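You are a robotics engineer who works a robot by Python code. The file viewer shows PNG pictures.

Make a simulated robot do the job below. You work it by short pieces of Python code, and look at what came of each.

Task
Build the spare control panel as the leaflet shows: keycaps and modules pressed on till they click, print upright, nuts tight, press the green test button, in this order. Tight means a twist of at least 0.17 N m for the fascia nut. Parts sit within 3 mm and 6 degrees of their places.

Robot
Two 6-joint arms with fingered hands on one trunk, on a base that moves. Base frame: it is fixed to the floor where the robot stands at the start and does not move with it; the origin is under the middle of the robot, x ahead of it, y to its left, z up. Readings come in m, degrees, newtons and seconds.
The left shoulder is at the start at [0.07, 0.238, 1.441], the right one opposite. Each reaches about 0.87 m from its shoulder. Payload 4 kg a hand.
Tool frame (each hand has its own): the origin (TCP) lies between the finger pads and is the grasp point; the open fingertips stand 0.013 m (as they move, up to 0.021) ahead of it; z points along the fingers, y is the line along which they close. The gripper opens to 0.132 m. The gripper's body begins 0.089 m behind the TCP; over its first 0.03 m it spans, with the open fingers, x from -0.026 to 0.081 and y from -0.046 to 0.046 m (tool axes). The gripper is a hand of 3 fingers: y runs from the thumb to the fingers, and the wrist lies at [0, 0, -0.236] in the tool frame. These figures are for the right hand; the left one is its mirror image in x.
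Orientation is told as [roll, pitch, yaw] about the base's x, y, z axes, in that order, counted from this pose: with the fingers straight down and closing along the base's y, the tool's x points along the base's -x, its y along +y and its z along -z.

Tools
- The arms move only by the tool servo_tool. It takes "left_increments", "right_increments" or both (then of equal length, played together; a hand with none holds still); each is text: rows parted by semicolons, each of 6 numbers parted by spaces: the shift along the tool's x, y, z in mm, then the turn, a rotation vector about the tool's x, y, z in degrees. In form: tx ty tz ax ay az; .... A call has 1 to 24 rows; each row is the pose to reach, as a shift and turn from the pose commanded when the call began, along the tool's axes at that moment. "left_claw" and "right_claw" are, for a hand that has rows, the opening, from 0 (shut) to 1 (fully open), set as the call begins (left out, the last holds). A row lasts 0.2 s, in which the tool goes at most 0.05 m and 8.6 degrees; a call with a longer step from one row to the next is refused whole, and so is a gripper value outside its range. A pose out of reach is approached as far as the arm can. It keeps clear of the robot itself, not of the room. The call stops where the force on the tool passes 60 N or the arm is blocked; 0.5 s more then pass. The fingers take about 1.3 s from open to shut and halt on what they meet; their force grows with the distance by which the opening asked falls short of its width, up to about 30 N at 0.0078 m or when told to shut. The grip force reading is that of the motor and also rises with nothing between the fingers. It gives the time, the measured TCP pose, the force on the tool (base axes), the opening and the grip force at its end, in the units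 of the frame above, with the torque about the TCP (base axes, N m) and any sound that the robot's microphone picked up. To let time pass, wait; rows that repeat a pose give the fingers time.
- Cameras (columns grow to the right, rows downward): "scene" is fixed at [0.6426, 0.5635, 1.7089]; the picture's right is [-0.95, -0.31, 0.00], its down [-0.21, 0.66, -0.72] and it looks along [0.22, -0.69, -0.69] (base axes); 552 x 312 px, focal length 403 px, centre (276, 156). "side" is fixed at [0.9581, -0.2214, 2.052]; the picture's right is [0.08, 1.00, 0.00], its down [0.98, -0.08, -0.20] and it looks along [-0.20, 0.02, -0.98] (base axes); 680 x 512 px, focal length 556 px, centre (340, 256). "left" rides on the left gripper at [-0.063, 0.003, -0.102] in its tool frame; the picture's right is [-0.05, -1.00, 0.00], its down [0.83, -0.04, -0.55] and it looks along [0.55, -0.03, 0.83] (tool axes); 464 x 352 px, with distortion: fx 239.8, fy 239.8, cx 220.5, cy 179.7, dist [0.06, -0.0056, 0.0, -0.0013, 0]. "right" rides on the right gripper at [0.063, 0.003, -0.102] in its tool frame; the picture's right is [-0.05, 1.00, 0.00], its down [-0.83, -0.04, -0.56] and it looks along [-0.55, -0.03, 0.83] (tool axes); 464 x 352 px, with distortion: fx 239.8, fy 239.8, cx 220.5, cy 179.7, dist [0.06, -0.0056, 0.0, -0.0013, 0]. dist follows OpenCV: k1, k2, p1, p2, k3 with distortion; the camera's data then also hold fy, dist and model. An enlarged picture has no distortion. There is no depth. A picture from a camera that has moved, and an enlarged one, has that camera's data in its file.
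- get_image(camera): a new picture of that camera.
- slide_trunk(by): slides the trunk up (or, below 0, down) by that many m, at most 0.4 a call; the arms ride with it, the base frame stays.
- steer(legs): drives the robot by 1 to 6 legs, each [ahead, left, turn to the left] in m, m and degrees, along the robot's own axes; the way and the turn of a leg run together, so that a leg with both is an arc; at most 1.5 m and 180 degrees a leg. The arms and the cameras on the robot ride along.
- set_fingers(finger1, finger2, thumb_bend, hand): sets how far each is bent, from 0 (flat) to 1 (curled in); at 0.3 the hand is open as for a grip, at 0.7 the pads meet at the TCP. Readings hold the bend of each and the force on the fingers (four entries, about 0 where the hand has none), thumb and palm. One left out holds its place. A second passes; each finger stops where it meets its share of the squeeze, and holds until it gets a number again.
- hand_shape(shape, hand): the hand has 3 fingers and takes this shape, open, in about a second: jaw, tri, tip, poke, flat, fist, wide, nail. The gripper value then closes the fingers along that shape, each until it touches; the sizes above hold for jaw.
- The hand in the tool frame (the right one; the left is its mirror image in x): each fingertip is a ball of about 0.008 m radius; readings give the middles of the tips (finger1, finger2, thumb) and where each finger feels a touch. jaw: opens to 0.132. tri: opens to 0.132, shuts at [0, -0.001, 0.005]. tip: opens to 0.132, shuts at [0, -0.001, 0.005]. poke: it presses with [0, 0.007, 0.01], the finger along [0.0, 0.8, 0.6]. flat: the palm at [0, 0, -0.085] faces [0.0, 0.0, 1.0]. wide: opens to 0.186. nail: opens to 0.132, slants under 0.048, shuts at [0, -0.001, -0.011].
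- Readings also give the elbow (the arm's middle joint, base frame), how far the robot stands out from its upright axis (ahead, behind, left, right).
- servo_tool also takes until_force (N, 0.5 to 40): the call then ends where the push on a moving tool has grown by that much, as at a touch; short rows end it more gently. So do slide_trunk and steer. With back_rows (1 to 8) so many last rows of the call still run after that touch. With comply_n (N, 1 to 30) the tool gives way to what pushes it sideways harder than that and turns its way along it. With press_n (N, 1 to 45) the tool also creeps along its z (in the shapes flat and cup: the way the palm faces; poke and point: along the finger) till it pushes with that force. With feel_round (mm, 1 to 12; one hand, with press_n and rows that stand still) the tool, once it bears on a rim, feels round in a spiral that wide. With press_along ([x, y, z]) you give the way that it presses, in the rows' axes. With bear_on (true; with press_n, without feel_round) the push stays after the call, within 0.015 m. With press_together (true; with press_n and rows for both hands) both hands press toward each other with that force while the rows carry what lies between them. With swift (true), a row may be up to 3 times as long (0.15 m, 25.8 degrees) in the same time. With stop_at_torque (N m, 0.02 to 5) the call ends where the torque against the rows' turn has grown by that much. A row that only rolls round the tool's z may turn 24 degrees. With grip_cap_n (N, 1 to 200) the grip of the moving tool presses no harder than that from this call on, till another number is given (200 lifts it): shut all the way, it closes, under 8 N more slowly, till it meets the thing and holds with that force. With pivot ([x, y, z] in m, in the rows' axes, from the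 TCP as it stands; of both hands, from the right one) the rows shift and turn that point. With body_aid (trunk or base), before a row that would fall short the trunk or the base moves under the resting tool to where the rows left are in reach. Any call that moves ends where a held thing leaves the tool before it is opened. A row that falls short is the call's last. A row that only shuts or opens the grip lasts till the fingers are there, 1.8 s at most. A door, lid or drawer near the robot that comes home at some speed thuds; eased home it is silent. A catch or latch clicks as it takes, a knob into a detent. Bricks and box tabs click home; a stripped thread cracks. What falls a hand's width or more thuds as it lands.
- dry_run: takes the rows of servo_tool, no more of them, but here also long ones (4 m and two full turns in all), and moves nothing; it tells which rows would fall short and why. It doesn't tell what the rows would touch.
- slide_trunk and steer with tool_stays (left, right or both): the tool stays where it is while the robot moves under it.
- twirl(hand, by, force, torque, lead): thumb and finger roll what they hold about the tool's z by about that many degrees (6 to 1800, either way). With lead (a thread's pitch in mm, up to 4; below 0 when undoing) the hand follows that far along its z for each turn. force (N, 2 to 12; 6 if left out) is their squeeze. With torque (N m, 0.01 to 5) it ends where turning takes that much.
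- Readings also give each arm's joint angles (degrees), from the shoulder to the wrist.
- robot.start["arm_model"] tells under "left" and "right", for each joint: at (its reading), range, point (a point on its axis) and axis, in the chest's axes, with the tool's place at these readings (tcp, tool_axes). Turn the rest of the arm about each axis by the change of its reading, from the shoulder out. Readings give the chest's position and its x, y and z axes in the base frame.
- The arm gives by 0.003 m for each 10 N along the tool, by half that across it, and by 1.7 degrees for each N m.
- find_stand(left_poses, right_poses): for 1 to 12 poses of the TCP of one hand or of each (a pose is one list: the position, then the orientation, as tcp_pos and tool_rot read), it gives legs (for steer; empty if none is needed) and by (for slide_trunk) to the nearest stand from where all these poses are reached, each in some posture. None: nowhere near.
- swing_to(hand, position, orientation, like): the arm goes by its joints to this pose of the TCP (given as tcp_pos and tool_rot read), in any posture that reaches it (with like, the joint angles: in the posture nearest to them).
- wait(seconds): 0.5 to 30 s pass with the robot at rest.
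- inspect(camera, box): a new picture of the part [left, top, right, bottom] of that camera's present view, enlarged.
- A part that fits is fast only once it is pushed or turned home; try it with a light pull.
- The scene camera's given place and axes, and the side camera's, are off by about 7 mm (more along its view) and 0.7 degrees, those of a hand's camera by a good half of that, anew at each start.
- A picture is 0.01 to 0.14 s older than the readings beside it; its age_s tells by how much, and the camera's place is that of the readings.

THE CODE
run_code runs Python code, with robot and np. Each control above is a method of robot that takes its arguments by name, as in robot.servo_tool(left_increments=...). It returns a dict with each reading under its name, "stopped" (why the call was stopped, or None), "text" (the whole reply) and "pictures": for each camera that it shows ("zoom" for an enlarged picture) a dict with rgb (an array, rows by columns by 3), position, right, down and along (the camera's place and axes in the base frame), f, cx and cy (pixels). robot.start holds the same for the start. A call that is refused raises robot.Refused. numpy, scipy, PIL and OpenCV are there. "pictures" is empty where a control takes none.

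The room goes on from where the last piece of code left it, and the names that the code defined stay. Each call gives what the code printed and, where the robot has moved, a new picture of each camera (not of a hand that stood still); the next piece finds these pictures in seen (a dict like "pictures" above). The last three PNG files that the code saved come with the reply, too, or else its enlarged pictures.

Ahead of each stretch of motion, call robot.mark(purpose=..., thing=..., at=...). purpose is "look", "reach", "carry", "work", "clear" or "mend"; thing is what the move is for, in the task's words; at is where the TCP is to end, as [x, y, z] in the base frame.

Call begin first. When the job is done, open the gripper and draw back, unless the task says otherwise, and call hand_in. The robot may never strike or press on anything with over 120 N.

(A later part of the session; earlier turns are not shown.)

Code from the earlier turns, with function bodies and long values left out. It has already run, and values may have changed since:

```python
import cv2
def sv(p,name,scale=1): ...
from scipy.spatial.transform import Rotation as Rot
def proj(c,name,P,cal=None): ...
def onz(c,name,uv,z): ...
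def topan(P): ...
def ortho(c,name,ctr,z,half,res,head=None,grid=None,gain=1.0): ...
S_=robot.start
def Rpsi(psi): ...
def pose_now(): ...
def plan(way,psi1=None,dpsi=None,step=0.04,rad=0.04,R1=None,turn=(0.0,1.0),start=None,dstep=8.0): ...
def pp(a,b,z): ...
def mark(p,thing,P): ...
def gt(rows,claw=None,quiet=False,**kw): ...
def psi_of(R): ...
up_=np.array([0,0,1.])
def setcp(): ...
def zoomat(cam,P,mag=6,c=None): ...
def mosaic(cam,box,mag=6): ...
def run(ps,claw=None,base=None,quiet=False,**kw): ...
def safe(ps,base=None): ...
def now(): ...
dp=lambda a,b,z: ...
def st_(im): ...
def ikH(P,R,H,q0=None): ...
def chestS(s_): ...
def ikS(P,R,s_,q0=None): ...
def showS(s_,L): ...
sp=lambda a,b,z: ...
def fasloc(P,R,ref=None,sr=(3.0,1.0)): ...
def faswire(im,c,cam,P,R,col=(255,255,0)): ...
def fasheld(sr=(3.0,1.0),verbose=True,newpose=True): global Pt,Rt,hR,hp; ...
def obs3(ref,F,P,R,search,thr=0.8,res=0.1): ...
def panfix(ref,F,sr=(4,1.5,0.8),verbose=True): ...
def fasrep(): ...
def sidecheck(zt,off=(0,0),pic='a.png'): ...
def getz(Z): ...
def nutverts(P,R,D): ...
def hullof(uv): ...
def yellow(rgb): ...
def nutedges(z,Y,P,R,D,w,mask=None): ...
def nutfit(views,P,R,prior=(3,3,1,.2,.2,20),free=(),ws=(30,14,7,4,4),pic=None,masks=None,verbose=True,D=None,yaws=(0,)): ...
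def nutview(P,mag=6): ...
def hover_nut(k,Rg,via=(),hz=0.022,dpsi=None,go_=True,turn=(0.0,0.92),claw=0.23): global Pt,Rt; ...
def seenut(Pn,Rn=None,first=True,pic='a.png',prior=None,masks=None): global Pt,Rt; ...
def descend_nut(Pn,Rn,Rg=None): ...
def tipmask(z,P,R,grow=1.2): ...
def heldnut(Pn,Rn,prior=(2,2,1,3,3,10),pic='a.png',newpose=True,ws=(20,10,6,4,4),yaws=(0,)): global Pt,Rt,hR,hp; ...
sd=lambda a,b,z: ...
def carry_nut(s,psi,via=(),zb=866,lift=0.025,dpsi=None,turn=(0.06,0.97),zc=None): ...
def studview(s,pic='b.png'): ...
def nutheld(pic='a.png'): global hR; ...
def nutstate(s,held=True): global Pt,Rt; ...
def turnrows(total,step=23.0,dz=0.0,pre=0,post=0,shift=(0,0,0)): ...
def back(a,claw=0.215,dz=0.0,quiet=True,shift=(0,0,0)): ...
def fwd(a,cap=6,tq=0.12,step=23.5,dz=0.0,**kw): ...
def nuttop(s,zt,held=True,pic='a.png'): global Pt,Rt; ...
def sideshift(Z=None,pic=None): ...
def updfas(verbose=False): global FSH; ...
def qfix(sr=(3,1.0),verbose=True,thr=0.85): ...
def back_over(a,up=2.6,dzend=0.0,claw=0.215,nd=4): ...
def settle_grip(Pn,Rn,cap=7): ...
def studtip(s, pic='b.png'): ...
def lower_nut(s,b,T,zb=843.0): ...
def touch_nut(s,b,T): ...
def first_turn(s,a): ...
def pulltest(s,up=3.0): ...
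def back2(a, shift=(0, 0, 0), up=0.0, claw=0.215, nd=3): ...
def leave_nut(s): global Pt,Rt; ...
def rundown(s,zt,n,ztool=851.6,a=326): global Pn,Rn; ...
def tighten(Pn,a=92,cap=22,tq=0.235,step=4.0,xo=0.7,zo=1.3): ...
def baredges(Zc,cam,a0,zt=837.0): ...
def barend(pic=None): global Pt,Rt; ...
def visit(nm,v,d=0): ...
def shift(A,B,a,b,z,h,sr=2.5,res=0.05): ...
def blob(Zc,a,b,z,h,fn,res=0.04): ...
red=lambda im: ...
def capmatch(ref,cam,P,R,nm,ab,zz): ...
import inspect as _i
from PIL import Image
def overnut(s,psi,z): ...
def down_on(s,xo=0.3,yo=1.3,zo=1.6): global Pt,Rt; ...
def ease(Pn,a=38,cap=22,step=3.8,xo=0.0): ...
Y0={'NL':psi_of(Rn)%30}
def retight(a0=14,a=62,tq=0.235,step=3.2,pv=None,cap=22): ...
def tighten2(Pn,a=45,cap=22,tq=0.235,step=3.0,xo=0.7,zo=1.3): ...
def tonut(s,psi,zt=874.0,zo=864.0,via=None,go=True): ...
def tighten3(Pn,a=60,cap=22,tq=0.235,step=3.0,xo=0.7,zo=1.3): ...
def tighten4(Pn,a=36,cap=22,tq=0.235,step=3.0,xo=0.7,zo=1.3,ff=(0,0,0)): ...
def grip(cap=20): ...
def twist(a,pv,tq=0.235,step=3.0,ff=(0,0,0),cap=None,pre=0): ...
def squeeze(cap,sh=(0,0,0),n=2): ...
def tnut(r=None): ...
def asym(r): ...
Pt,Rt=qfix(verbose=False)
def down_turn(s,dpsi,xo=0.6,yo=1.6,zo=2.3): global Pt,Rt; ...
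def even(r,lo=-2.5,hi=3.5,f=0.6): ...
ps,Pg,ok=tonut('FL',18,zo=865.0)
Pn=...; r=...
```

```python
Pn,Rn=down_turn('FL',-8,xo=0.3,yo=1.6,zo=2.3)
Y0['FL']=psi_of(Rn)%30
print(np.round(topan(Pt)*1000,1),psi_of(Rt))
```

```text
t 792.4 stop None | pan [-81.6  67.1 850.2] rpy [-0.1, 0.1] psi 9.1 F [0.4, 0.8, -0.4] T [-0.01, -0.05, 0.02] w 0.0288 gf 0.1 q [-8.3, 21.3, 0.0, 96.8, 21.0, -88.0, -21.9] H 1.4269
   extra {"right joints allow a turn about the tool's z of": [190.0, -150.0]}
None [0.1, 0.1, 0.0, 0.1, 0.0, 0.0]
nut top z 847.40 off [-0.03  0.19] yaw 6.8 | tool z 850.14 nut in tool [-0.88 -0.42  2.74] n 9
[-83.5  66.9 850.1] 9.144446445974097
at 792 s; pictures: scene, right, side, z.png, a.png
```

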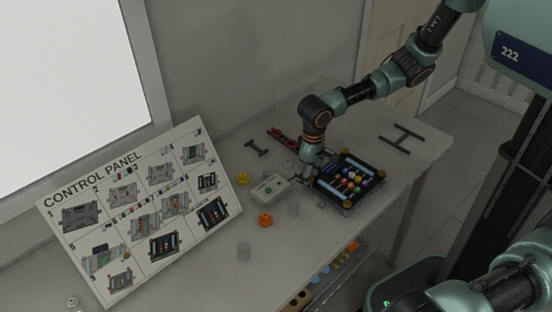

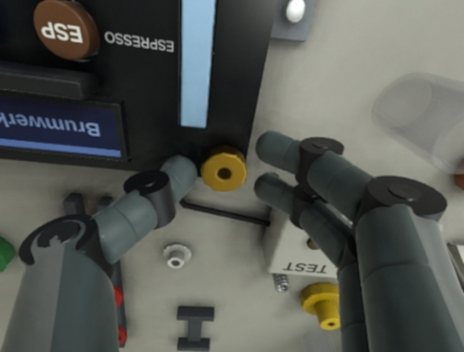

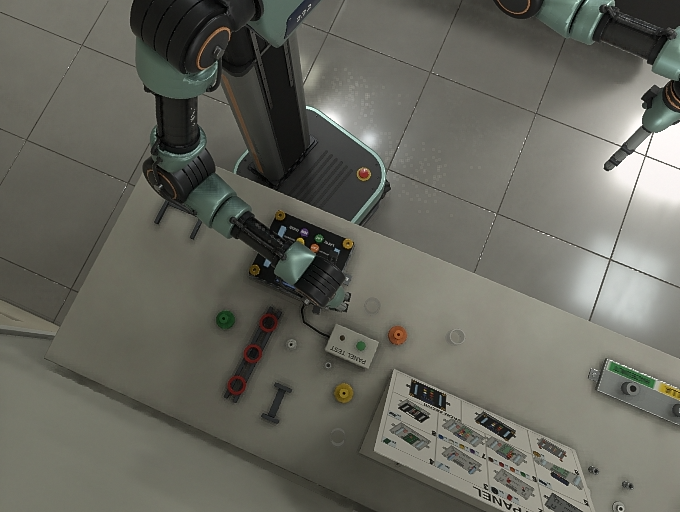

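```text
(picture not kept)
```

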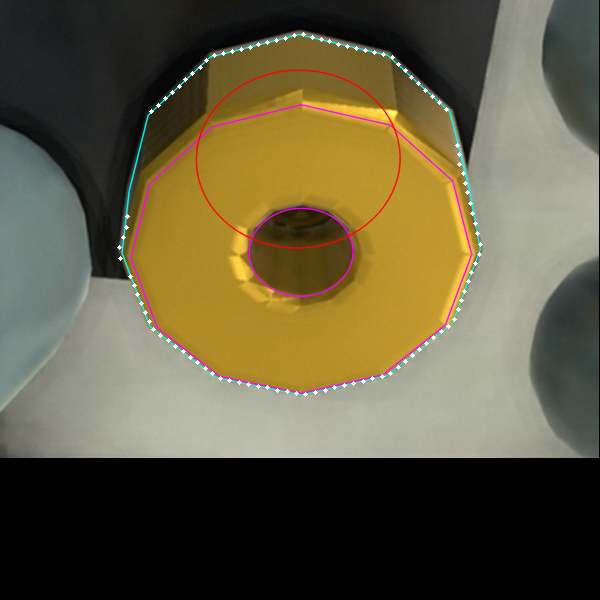

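```python
mark('mend','fascia nut',Pt)
r=squeeze(5,(-0.8,-1.3,0.6),3); print('asym',asym(r))
if even(r,-3.5,2.5):
    r=squeeze(14,(0,0,0),1); print('asym',asym(r))
    if even(r,-3.5,2.0,f=2):
        r=twist(-21,[0.0,0.0015,0],tq=0.36,step=3.5,cap=24,pre=1); print('asym',asym(r))
Pn,Rn=nuttop('FL',847.4)
print(np.round(topan(Pt)*1000,1),psi_of(Rt),'T about the nut',tnut(),Y0)
```

```text
sq t 793.4 F [0.8, 0.5, -0.4] T [-0.01, -0.04, 0.01] 0.0161 [1.1, 0.8, 0.1, 0.1, 1.5, 0.1] [[0.0123, 0.0152, 0.0057], [-0.0124, 0.014, 0.0047], [0.0006, -0.0188, 0.0041]] [-80.   68.9 849.1]
asym 1.1999999999999993
sq t 794.0 F [-1.0, -1.4, -0.5] T [0.01, 0.04, 0.02] 0.0146 [7.4, 5.4, 0.0, 0.0, 11.9, 0.0] [[0.012, 0.0142, 0.0053], [-0.0122, 0.0138, 0.0052], [0.0002, -0.0156, 0.0037]] [-79.8  68.7 849.9]
asym 0.40000000000000213
twist t 795.8 turned -20.8 F [1.5, -1.9, -0.7] T [0.01, 0.0, -0.09] w 0.0135 gf 24.2 [11.9, 14.9, 0.0, 0.0, 22.2, 0.0] [[0.0121, 0.0119, 0.005], [-0.0125, 0.0107, 0.0032], [-0.0005, -0.015, 0.0028]] None None [-81.6  69.3 847.9]
asym 1.200000000000001
nut top z 847.47 off [-0.07  0.03] yaw 7.8 | tool z 848.53 nut in tool [1.07 1.7  1.06] n 6
[-82.3  69.5 848.5] 29.981667789022254 T about the nut -0.08966848915089128 {'NL': np.float64(19.93926799907743), 'NR': np.float64(25.85280567157315), 'FR': np.float64(27.892596246736844), 'FL': np.float64(6.8255582004891835)}
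at 796 s; pictures: scene, right, side, z.png, a.png
```

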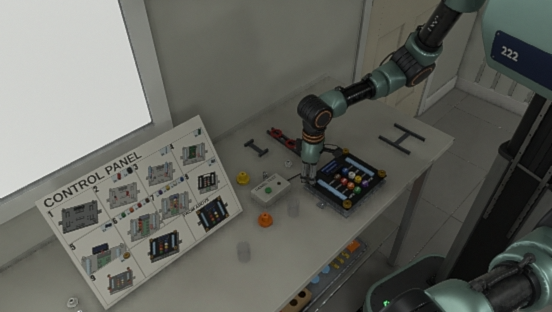

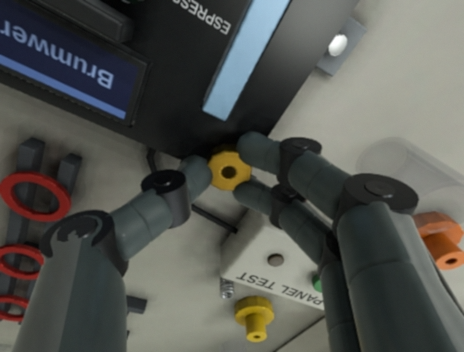

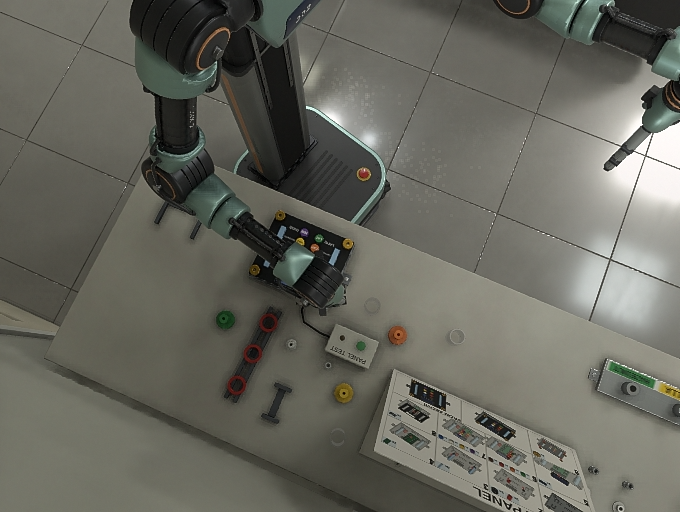

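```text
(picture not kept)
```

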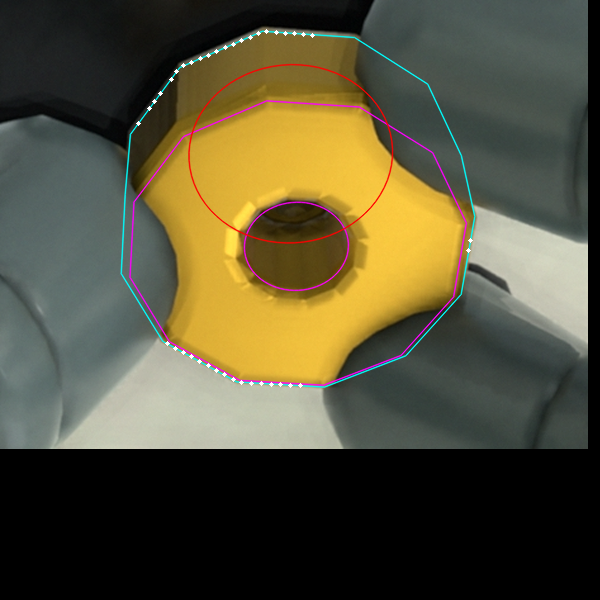

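```python
r=twist(-17,[0.0008,0.0016,0],tq=0.4,step=3.4,cap=30,ff=(0.05,0,0)); print('asym',asym(r))
Pn,Rn=nuttop('FL',847.4)
print(np.round(topan(Pt)*1000,1),psi_of(Rt),'T about the nut',tnut(),Y0)
```

```text
twist t 797.1 turned -17.1 F [2.4, -1.9, 0.6] T [0.04, 0.03, 0.0] w 0.0137 gf 30.2 [16.1, 17.6, 0.0, 0.0, 27.3, 0.0] [[0.0121, 0.0119, 0.005], [-0.0125, 0.0107, 0.0032], [-0.0005, -0.015, 0.0028]] None None [-82.   69.5 848. ]
asym 1.200000000000001
nut top z 847.58 off [-0.06 -0.  ] yaw 26.4 | tool z 848.62 nut in tool [1.04 1.75 1.05] n 3
[-82.8  69.6 848.6] 47.11283141101438 T about the nut 0.00019151310734402162 {'NL': np.float64(19.93926799907743), 'NR': np.float64(25.85280567157315), 'FR': np.float64(27.892596246736844), 'FL': np.float64(6.8255582004891835)}
at 797 s; pictures: scene, right, side, z.png, a.png
```

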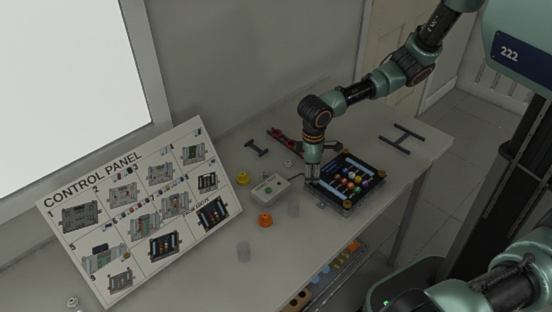

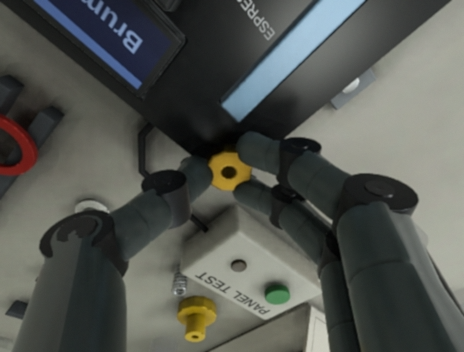

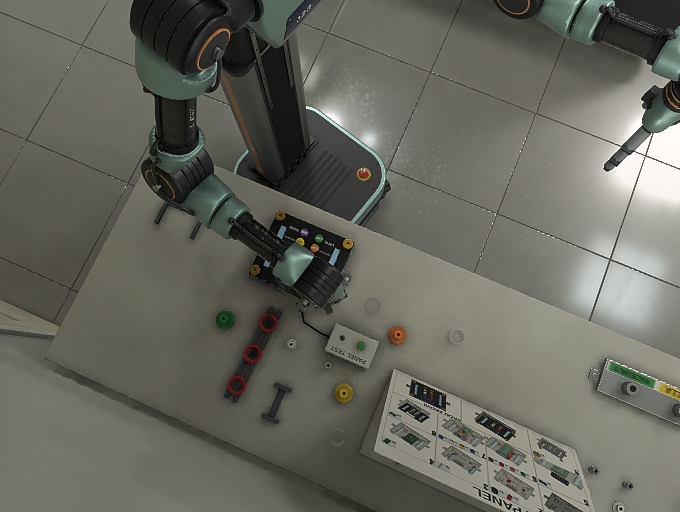

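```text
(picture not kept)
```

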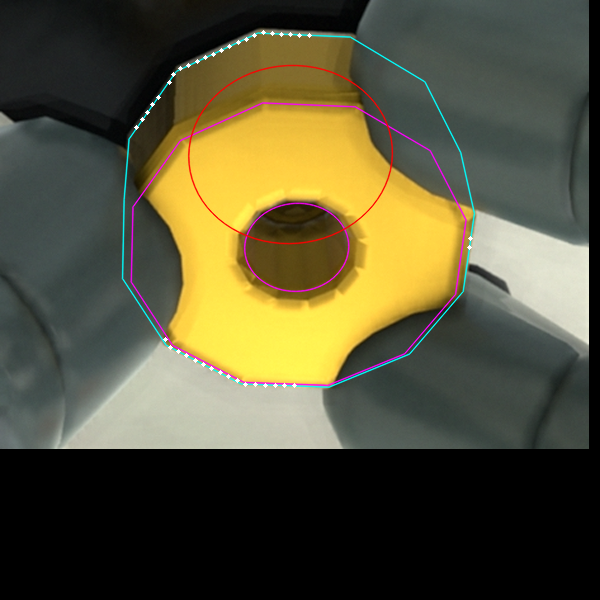

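```python
r=twist(50,[0.0009,0.0016,0],tq=0.21,step=5.0,cap=27); print('asym',asym(r))
Pn,Rn=nuttop('FL',847.4)
print(np.round(topan(Pt)*1000,1),psi_of(Rt),'T about the nut',tnut(),Y0['FL'])
```

```text
twist t 800.0 turned 33.9 F [1.5, -3.0, 0.4] T [0.03, -0.05, 0.13] w 0.0135 gf 27.5 [19.2, 14.7, 0.1, 0.0, 26.6, 0.1] [[0.0118, 0.0121, 0.005], [-0.0122, 0.0122, 0.0034], [-0.0005, -0.015, 0.0028]] None stopped in row 8 (right hand): the torque grew by the amount asked; the commanded pose is now the measured one [-78.8  69.3 848.7]
asym -0.10000000000000142
nut top z 847.49 off [-0.06  0.05] yaw 28.4 | tool z 848.83 nut in tool [0.54 1.82 1.33] n 8
[-81.6  68.6 848.8] 13.302441483484955 T about the nut 0.13266869068955472 6.8255582004891835
at 800 s; pictures: scene, right, side, z.png, a.png
```

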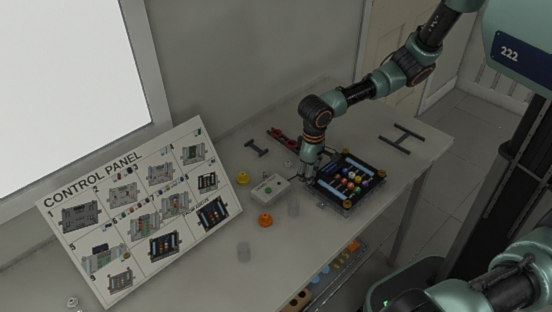

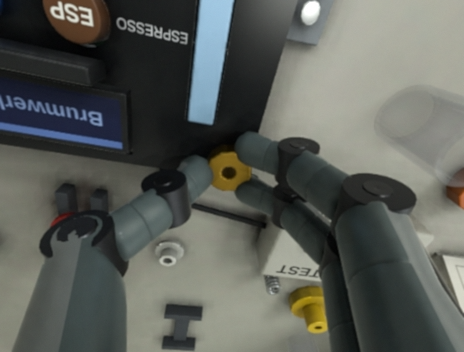

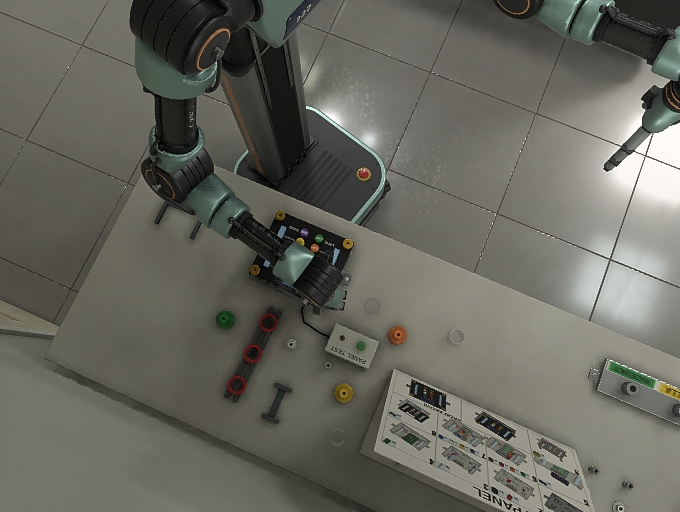

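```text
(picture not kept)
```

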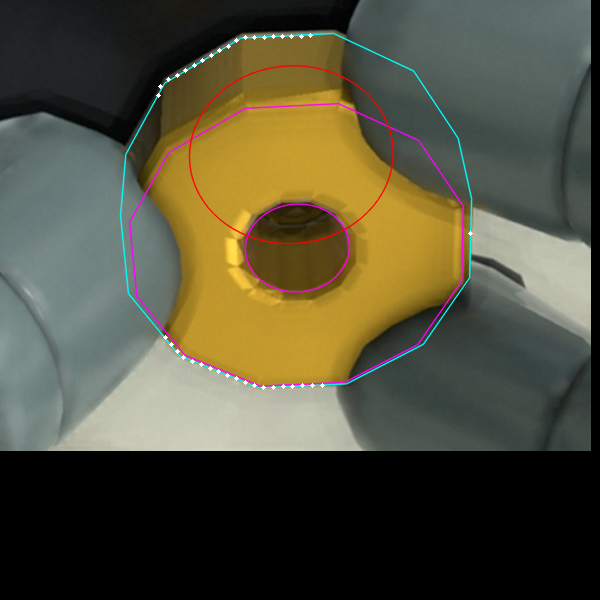

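```python
r=twist(27,[0.0005,0.0018,0],tq=0.125,step=3.0,ff=(-0.04,0,0)); print('asym',asym(r))
Pn,Rn=nuttop('FL',847.4)
print(np.round(topan(Pt)*1000,1),psi_of(Rt),'T about the nut',tnut(),Y0['FL'])
```

```text
twist t 801.2 turned 6.9 F [-0.4, -0.2, 1.1] T [-0.01, 0.01, 0.19] w 0.0135 gf 26.8 [21.0, 14.5, 0.0, 0.0, 26.3, 0.0] [[0.0118, 0.0121, 0.005], [-0.0119, 0.0125, 0.0045], [-0.0005, -0.015, 0.0028]] None stopped in row 4 (right hand): the torque grew by the amount asked; the commanded pose is now the measured one [-78.6  69.1 848.6]
asym -0.40000000000000036
nut top z 847.35 off [-0.03  0.08] yaw 23.7 | tool z 848.58 nut in tool [0.38 1.99 1.23] n 9
[-81.3  68.3 848.6] 6.393472347468929 T about the nut 0.18927840645116942 6.8255582004891835
at 801 s; pictures: scene, right, side, z.png, a.png
```

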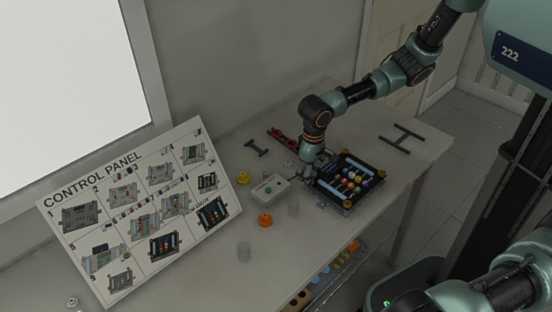

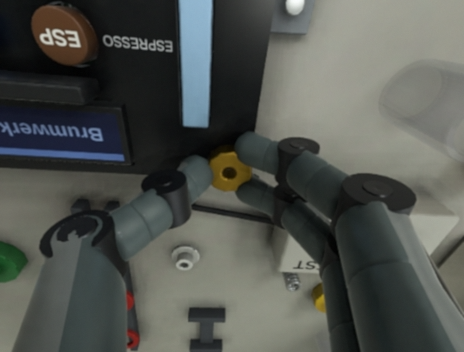

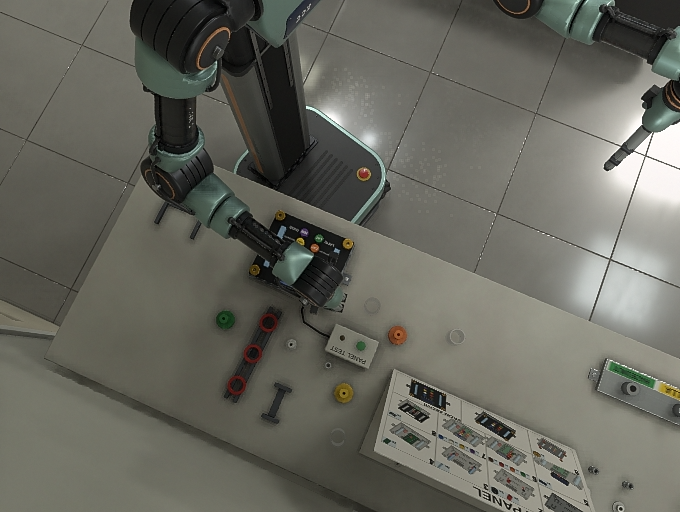

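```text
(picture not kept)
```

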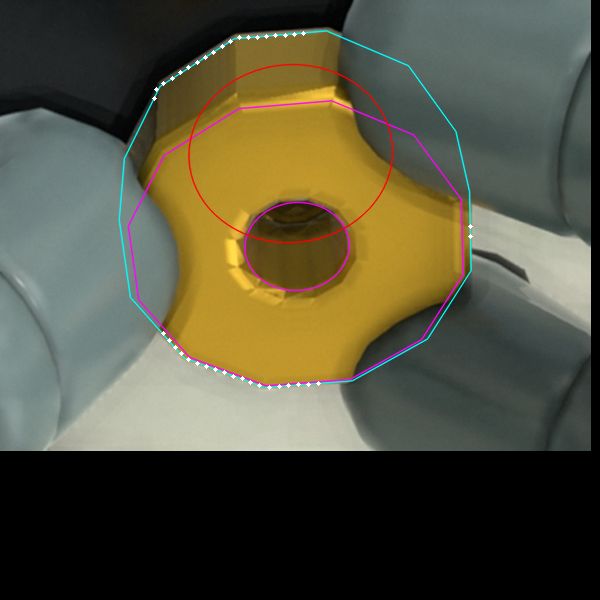

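```python
r=twist(9,[0.0004,0.002,0],tq=0.11,step=2.25,ff=(-0.04,0,0)); print('asym',asym(r))
Pn,Rn=nuttop('FL',847.4)
print(np.round(topan(Pt)*1000,1),psi_of(Rt),'T about the nut',tnut(),Y0['FL'])
```

```text
twist t 802.3 turned 3.4 F [-0.5, -0.7, 0.6] T [0.04, 0.02, 0.2] w 0.0136 gf 26.7 [21.7, 14.5, 0.1, 0.0, 25.9, 0.0] [[0.0118, 0.0121, 0.005], [-0.0119, 0.0125, 0.0045], [-0.0005, -0.015, 0.0028]] None stopped in row 4 (right hand): the torque grew by the amount asked; the commanded pose is now the measured one [-78.5  68.9 848.7]
asym -0.40000000000000036
nut top z 847.35 off [-0.    0.06] yaw 21.5 | tool z 848.57 nut in tool [0.38 1.99 1.23] n 10
[-81.2  68.2 848.6] 2.9116985157430406 T about the nut 0.1993602360764672 6.8255582004891835
at 802 s; pictures: scene, right, side, z.png, a.png
```

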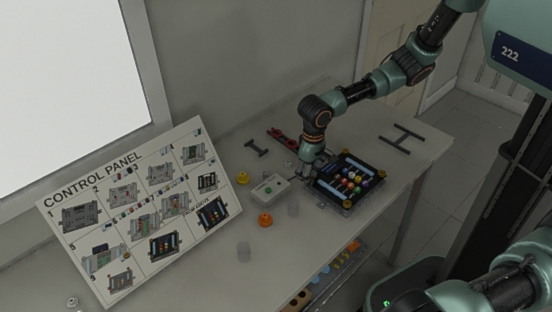

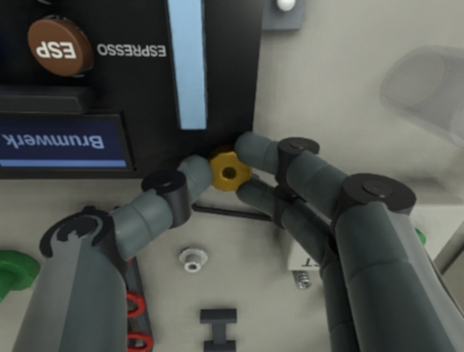

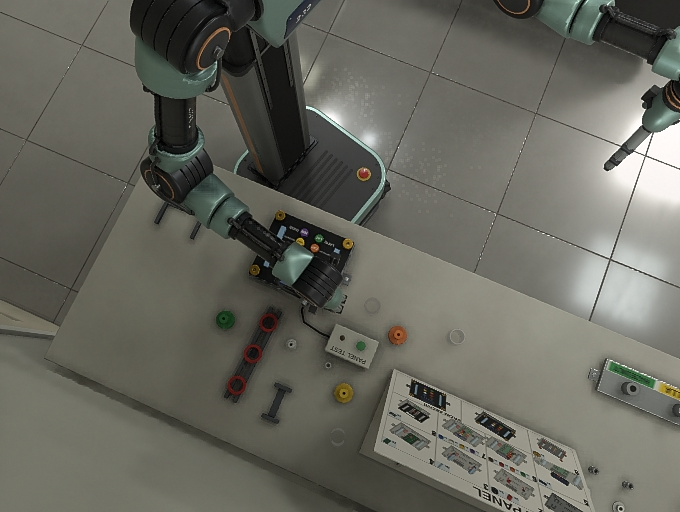

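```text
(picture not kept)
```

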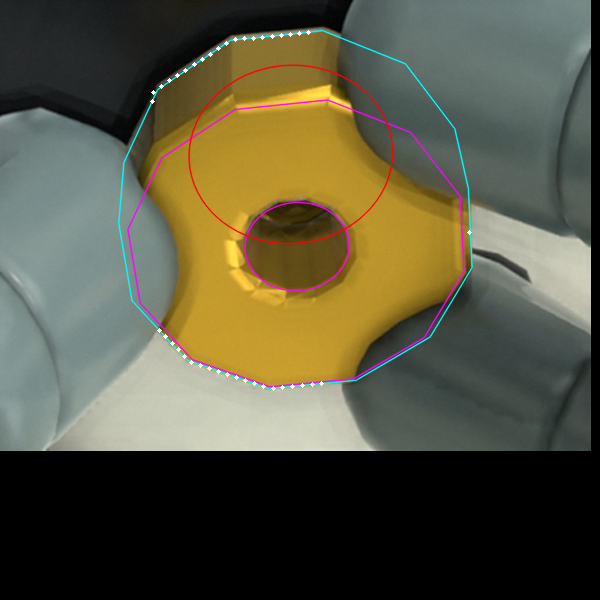

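```python
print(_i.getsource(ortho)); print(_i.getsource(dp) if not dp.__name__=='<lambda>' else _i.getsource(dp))
Zb=mosaic('side',[300,270,440,410],6)
im=ortho(Zb,'side',pp(-200,120,833),0.833,(0.11,0.11),0.00025,grid=None,gain=1.3).copy()
def px(a,b): return (int((a+200+110)/0.25),int((120+110-b)/0.25))
for (a,b) in [(-198,126.5),(-245,114.5),(-245,138.5)]: cv2.circle(im,px(a,b),32,(255,0,0),1)
cv2.rectangle(im,px(-221.6-62,126.5+28),px(-221.6+62,126.5-28),(0,0,255),1)
sv(im,'a.png')
r_=robot.inspect(camera='scene',box=[215,150,335,235]); Image.fromarray(r_['pictures']['zoom']['rgb']).resize((1104,782)).save('b.png')
```

```text
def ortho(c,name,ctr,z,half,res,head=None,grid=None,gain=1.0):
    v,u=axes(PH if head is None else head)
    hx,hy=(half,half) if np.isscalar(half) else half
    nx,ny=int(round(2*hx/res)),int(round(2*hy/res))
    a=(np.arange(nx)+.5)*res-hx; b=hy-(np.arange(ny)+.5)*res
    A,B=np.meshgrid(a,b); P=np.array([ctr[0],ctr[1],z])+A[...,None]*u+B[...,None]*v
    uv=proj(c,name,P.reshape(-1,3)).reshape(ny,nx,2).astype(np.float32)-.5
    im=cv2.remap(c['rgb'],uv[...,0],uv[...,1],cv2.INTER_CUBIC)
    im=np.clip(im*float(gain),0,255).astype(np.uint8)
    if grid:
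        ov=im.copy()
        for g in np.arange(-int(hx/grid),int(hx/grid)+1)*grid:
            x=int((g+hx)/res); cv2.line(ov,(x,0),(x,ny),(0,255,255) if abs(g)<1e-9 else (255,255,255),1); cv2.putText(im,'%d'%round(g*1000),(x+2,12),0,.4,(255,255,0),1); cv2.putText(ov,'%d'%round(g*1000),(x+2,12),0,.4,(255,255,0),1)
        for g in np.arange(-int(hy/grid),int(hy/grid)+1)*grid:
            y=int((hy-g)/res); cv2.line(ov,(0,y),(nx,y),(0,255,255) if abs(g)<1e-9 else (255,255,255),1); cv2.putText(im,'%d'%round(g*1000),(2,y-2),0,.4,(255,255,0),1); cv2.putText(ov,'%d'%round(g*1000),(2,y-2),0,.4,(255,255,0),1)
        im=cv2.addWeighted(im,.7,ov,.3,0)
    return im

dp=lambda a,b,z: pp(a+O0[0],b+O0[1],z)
at 802 s; pictures: a.png, b.png
```

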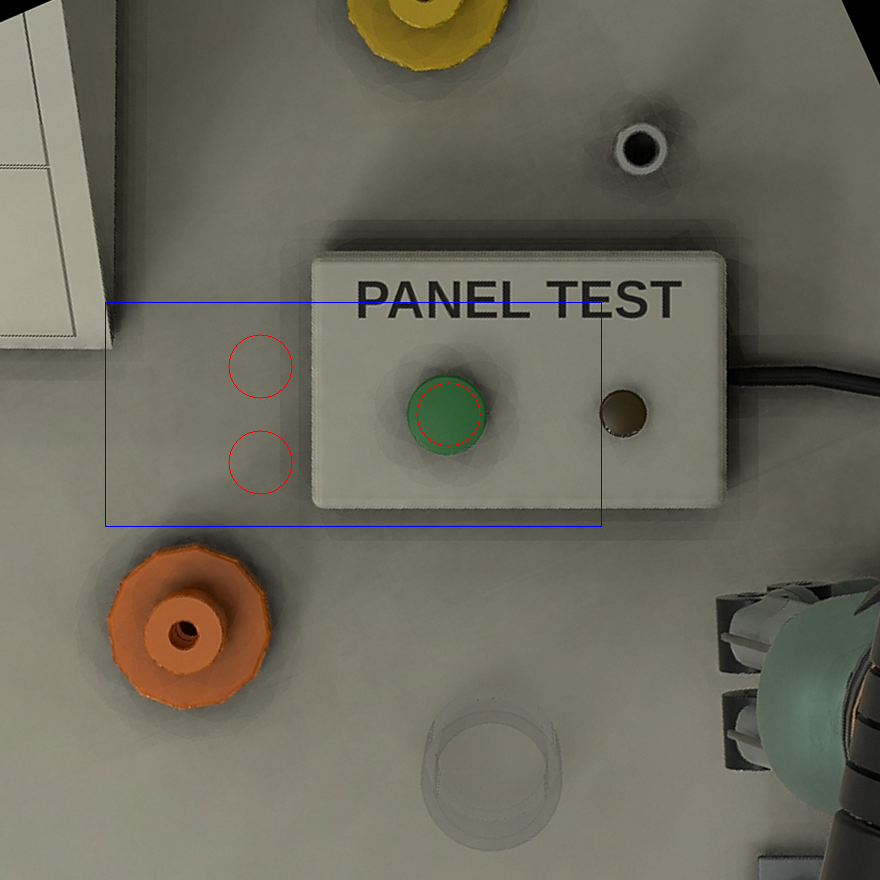

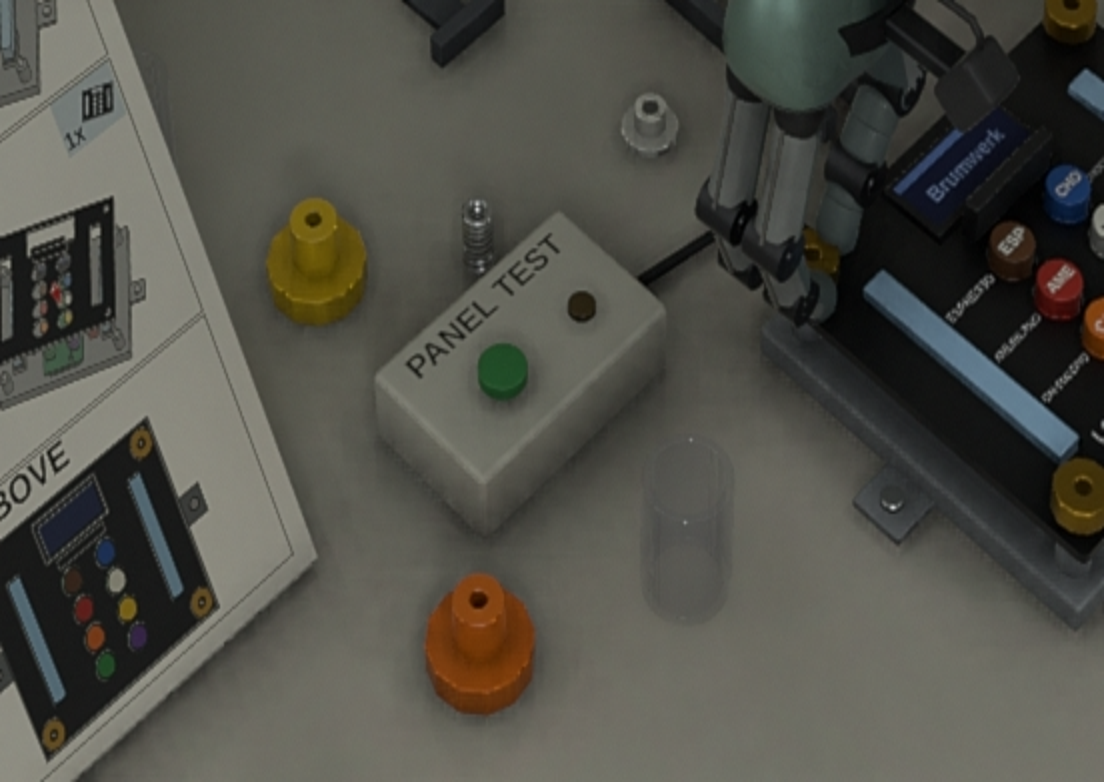

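```python
BT=pp(-198.2,126.3,838.5)
Rg=Rpsi(0); THB=np.array([0.0,-0.0255,0.0])
Pg=BT-Rg@THB; Pg[2]=0.866
P0=Pt+up_*0.007; P1=Pt.copy(); P1[2]=0.878; P2=Pg.copy(); P2[2]=0.878
ps=[(Pt,Rt),(Pt+up_*0.001,Rt),(P0,Rt)]+plan([P1,P2,Pg],R1=Rg,dpsi=0-psi_of(Rt),start=(P0,Rt),rad=0.01,turn=(0.1,0.9),step=0.035)
for P,R in ps: print(np.round(topan(P)*1000,1),round(psi_of(R),1))
if safe(ps):
    mark('reach','green test button',Pg)
    r=run(ps,claw=0.23,grip_cap_n=6); print(r.get('heard'),r['right_fingertips'])
    Z=mosaic('side',[240,200,365,320],6)
    o,_=sideshift(Z,pic='c.png'); print(o['barL'],o['barR'])
```

```text
[-81.2  68.2 848.6] 2.9
[-81.2  68.2 849.6] 2.9
[-81.2  68.2 855.6] 2.9
[-81.4  68.3 870.6] 2.9
[-105.8   78.2  878. ] 2.4
[-133.8   89.6  878. ] 1.8
[-161.7  101.   878. ] 1.2
[-189.7  112.4  878. ] 0.5
[-217.6  123.8  877.7] 0.0
[-223.7  126.3  866. ] 0.0
rows 10 ik err 0.0001 qmin [ -8.  16.   0.  61.  15. -92. -23.] qmax [ 23.  23.   0.  99.  23. -85. -15.] qend [ 23.  16.   0.  61.  15. -85. -23.]
t 805.6 stop None | pan [-220.7  127.7  867. ] rpy [0.1, -0.1] psi -0.4 F [-0.1, -0.2, -0.2] T [0.0, -0.02, 0.03] w 0.0303 gf 0.0 q [21.4, 16.3, 0.0, 64.8, 15.1, -86.9, -21.7] H 1.4264
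   extra {"right joints allow a turn about the tool's z of": [190.0, -150.0]}
None [[0.0123, 0.0232, 0.0049], [-0.0119, 0.0236, 0.0054], [0.0, -0.0236, 0.004]]
fascia 6 [0.58 0.6 ] spread [0.04 0.03]
caps 1 [-0.  0.] spread [0. 0.]
barR 1 [-0.21  0.01] spread [0. 0.]
barL 1 [0.05 0.06] spread [0. 0.]
[[-66.     -47.       0.0462   0.0641]] [[66.     47.     -0.214   0.0107]]
at 806 s; pictures: scene, right, side, c.png
```

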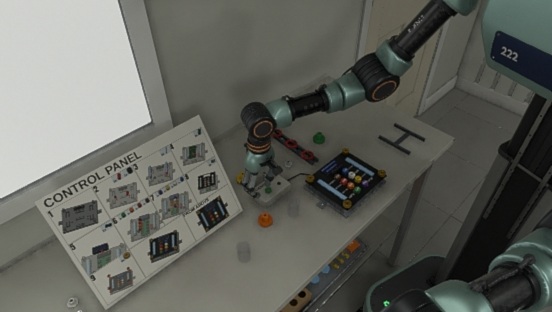

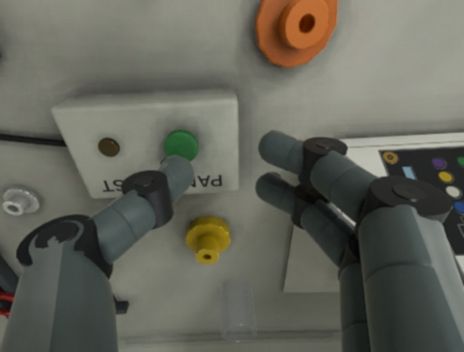

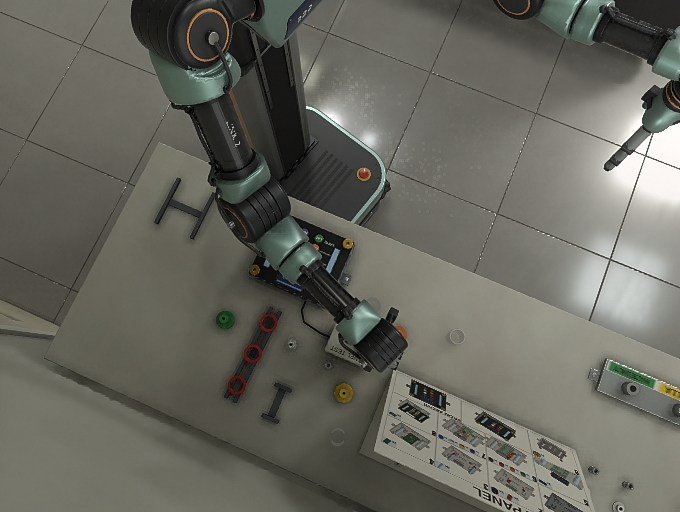

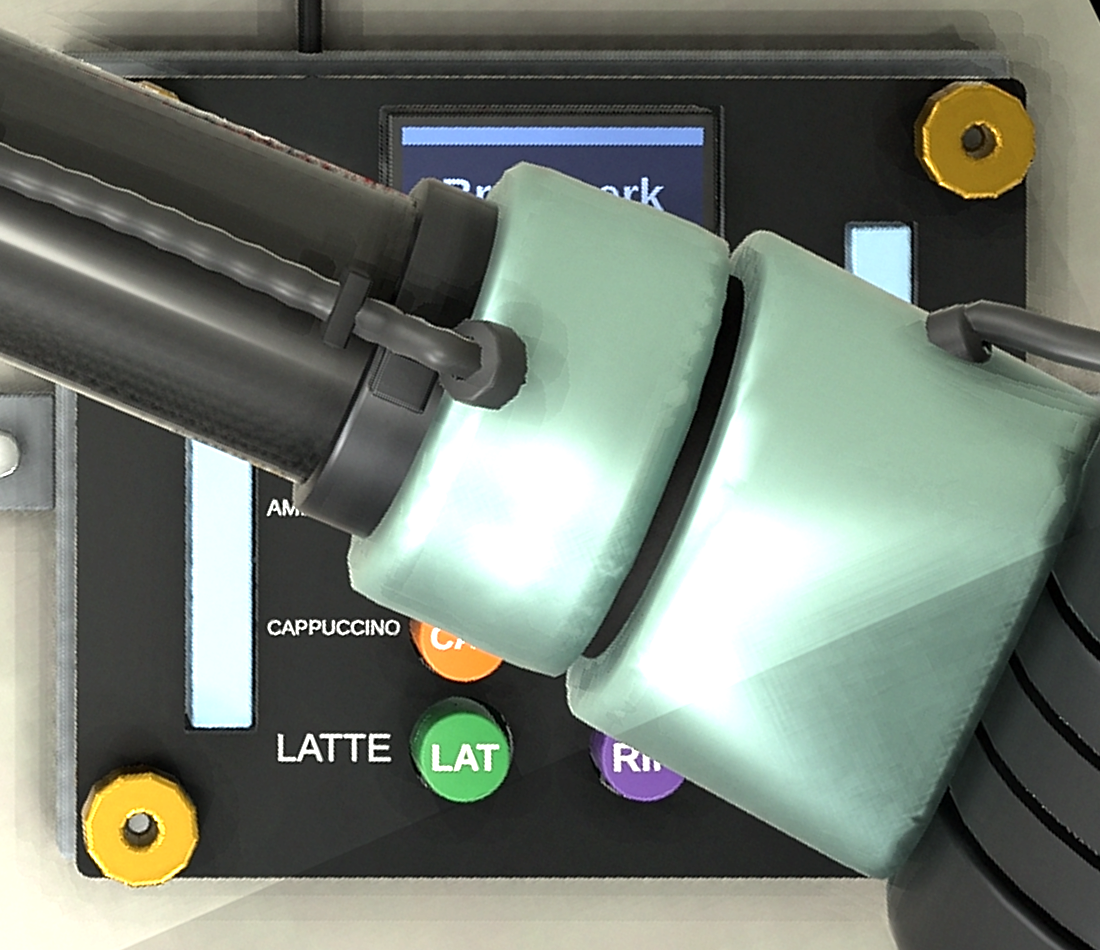

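```python
L=mosaic('scene',[30,110,250,312],6); sv(np.clip(L['rgb']*1.5,0,255).astype(np.uint8),'b.png')
r_=robot.inspect(camera='scene',box=[300,140,392,220]); im=r_['pictures']['zoom']['rgb']; sv(cv2.resize(np.clip(im*1.8,0,255).astype(np.uint8),None,fx=2.6,fy=2.6,interpolation=cv2.INTER_CUBIC),'c.png')
sv(robot.inspect(camera='right',box=[140,105,225,190])['pictures']['zoom']['rgb'],'a.png')
```

```text
at 806 s; pictures: b.png, c.png, a.png
```

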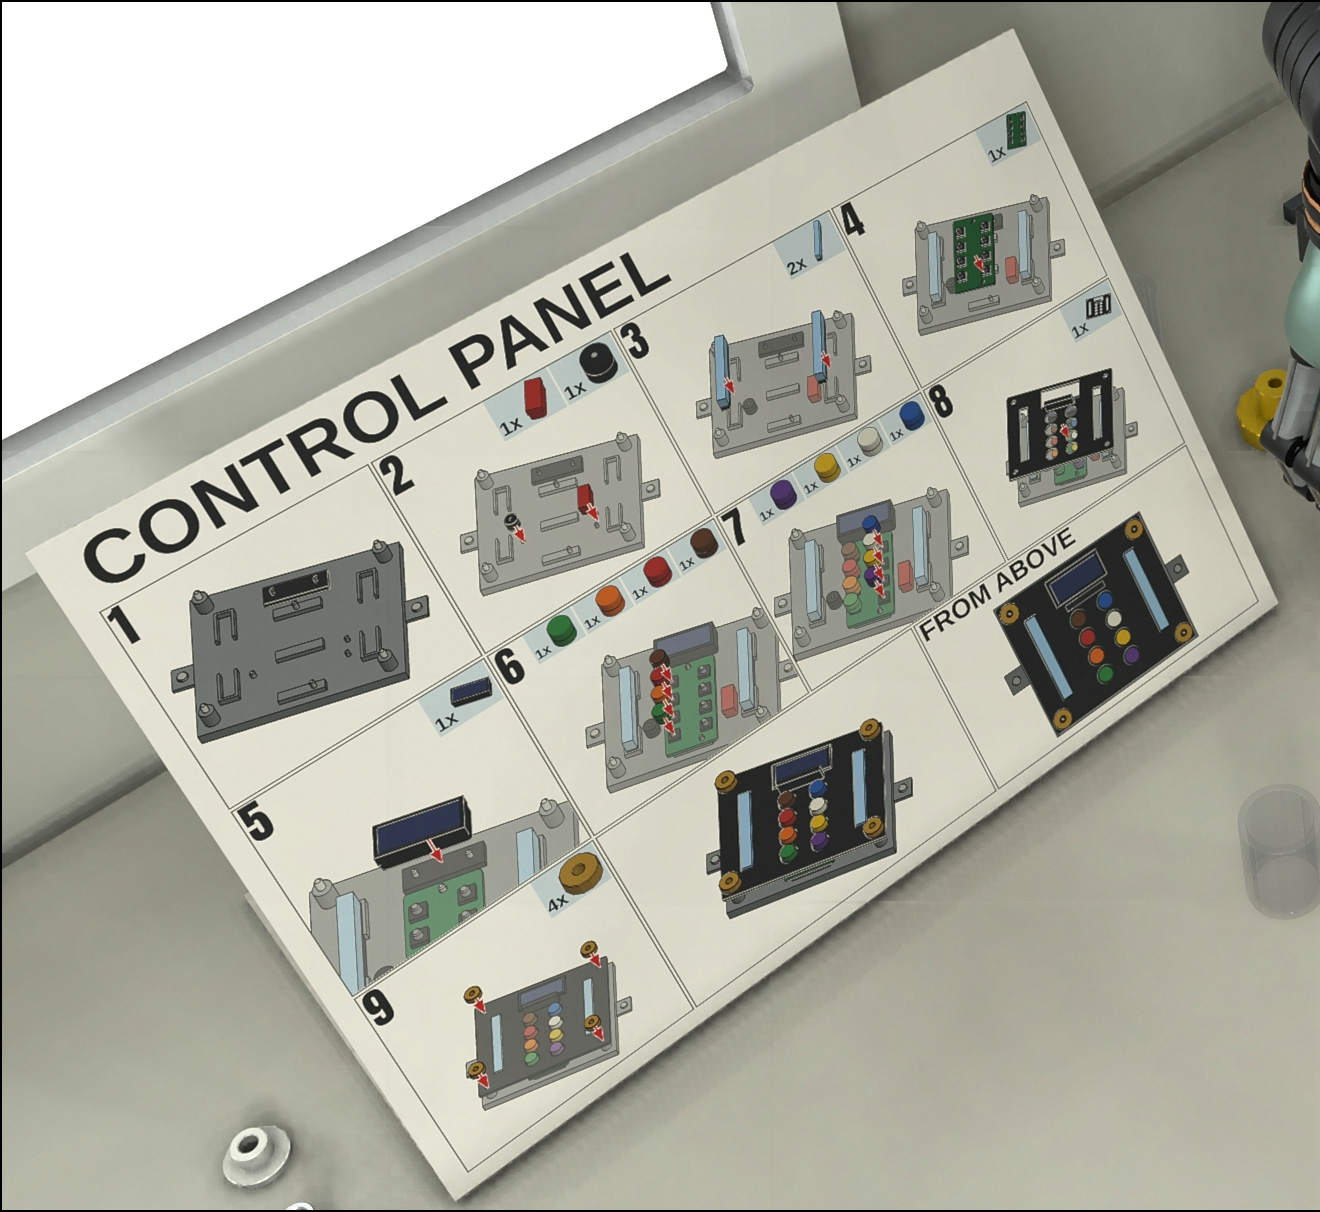

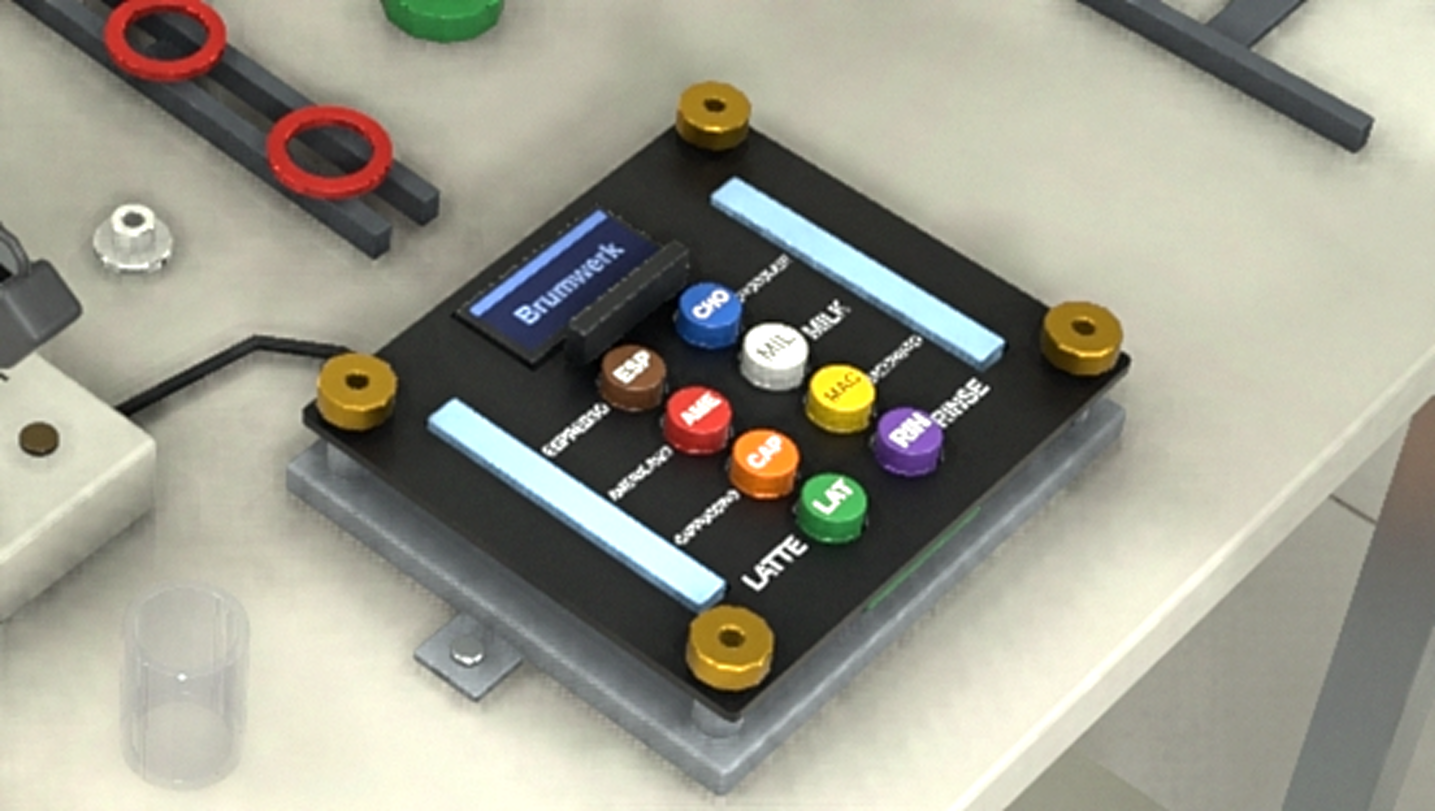

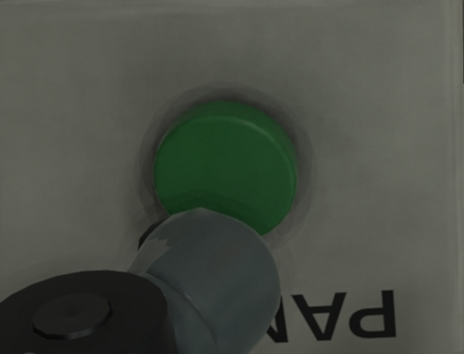

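```python
c=setcp()
zb=zoomat('right',BT,mag=5)
print(np.round(proj(zb,'right',BT),1))
im=zb['rgb'].copy()
Pt,Rt=now()
g=(im[...,1].astype(int)-np.maximum(im[...,0],im[...,2]))>25
cs_,_=cv2.findContours(g.astype(np.uint8),cv2.RETR_EXTERNAL,cv2.CHAIN_APPROX_NONE); ct=max(cs_,key=len)[:,0,:]+0.5
Q=np.array([onz(zb,'right',p,0.8385) for p in ct]); Pr,Rr=pose_now(); T=(Q-Pr)@Rr*1000
print('extent in tool x',T[:,0].min().round(1),T[:,0].max().round(1),'y',T[:,1].min().round(1),T[:,1].max().round(1),'z',T[:,2].mean().round(1))
for zz in (838.5,):
    im2=ortho(zb,'right',BT,zz/1000,0.02,0.00005,grid=0.005,gain=1.8); sv(im2,'a.png')
print(np.round(Rr.T@(BT-Pr)*1000,1))
```

```text
[230.7 177. ]
extent in tool x -8.3 11.6 y -31.9 -12.4 z 28.5
[  1.3 -22.5  28.5]
at 806 s; pictures: a.png
```

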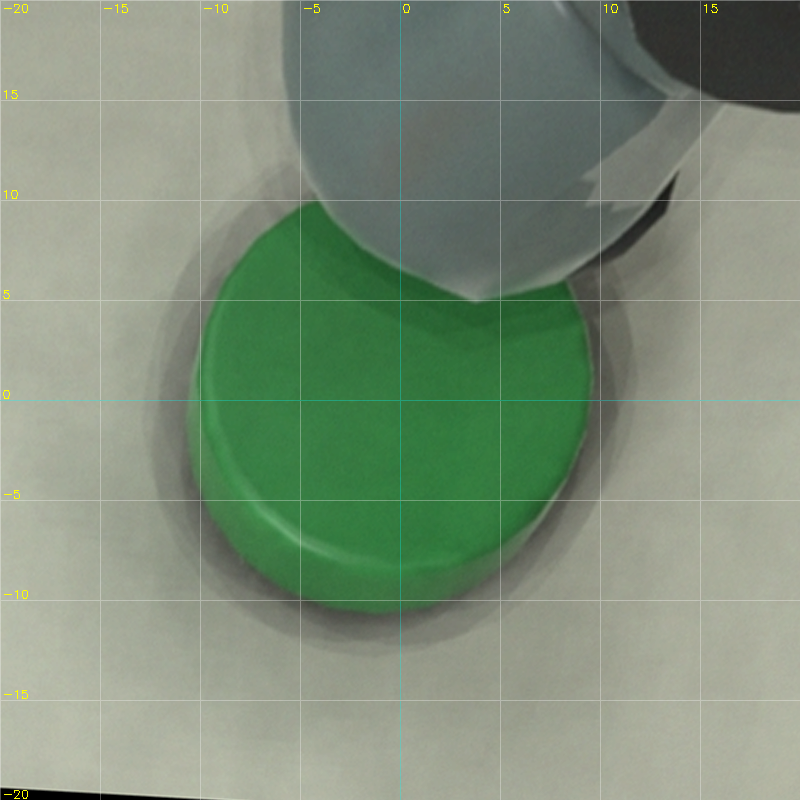

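```python
mark('work','green test button',Pt+Rt@np.array([-0.0005,0.004,0.018]))
rows=[(-0.3,2.2,4),(-0.5,3.8,8),(-0.5,4.0,11)]+[(-0.5,4.0,z) for z in np.arange(12.5,24.6,1.5)]
r=gt(rows,until_force=9)
print(r.get('heard'),r['right_finger forces'],r.get('right_touch'))
sv(robot.inspect(camera='right',box=[60,110,240,240])['pictures']['zoom']['rgb'],'a.png')
r_=robot.inspect(camera='scene',box=[235,160,305,215]); im=r_['pictures']['zoom']['rgb']; sv(cv2.resize(np.clip(im*1.5,0,255).astype(np.uint8),None,fx=2,fy=2,interpolation=cv2.INTER_CUBIC),'c.png')
```

```text
t 808.3 stop stopped in row 11 (right hand): the force on the tool changed by as much as was asked; the commanded pose now lies on the row's line, as far along as the tool got | pan [-226.9  128.6  850.2] rpy [0.0, -0.2] psi -0.4 F [-1.0, -0.7, 2.9] T [-0.07, 0.07, 0.0] w 0.0292 gf 0.0 q [23.1, 15.2, 0.0, 59.4, 14.0, -83.3, -22.6] H 1.4263
   extra {'right_touch': [None, None, [0.0014, -0.0276, 0.0148]], "right joints allow a turn about the tool's z of": [190.0, -150.0], 'heard': 'click', 'stopped in row 11 (right hand)': "the force on the tool changed by as much as was asked; the commanded pose now lies on the row's line, as far along as the tool got"}
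click [0.0, 0.0, 0.0, 0.0, 3.1, 0.1] [None, None, [0.0014, -0.0276, 0.0148]]
at 808 s; pictures: scene, right, side, a.png, c.png
```

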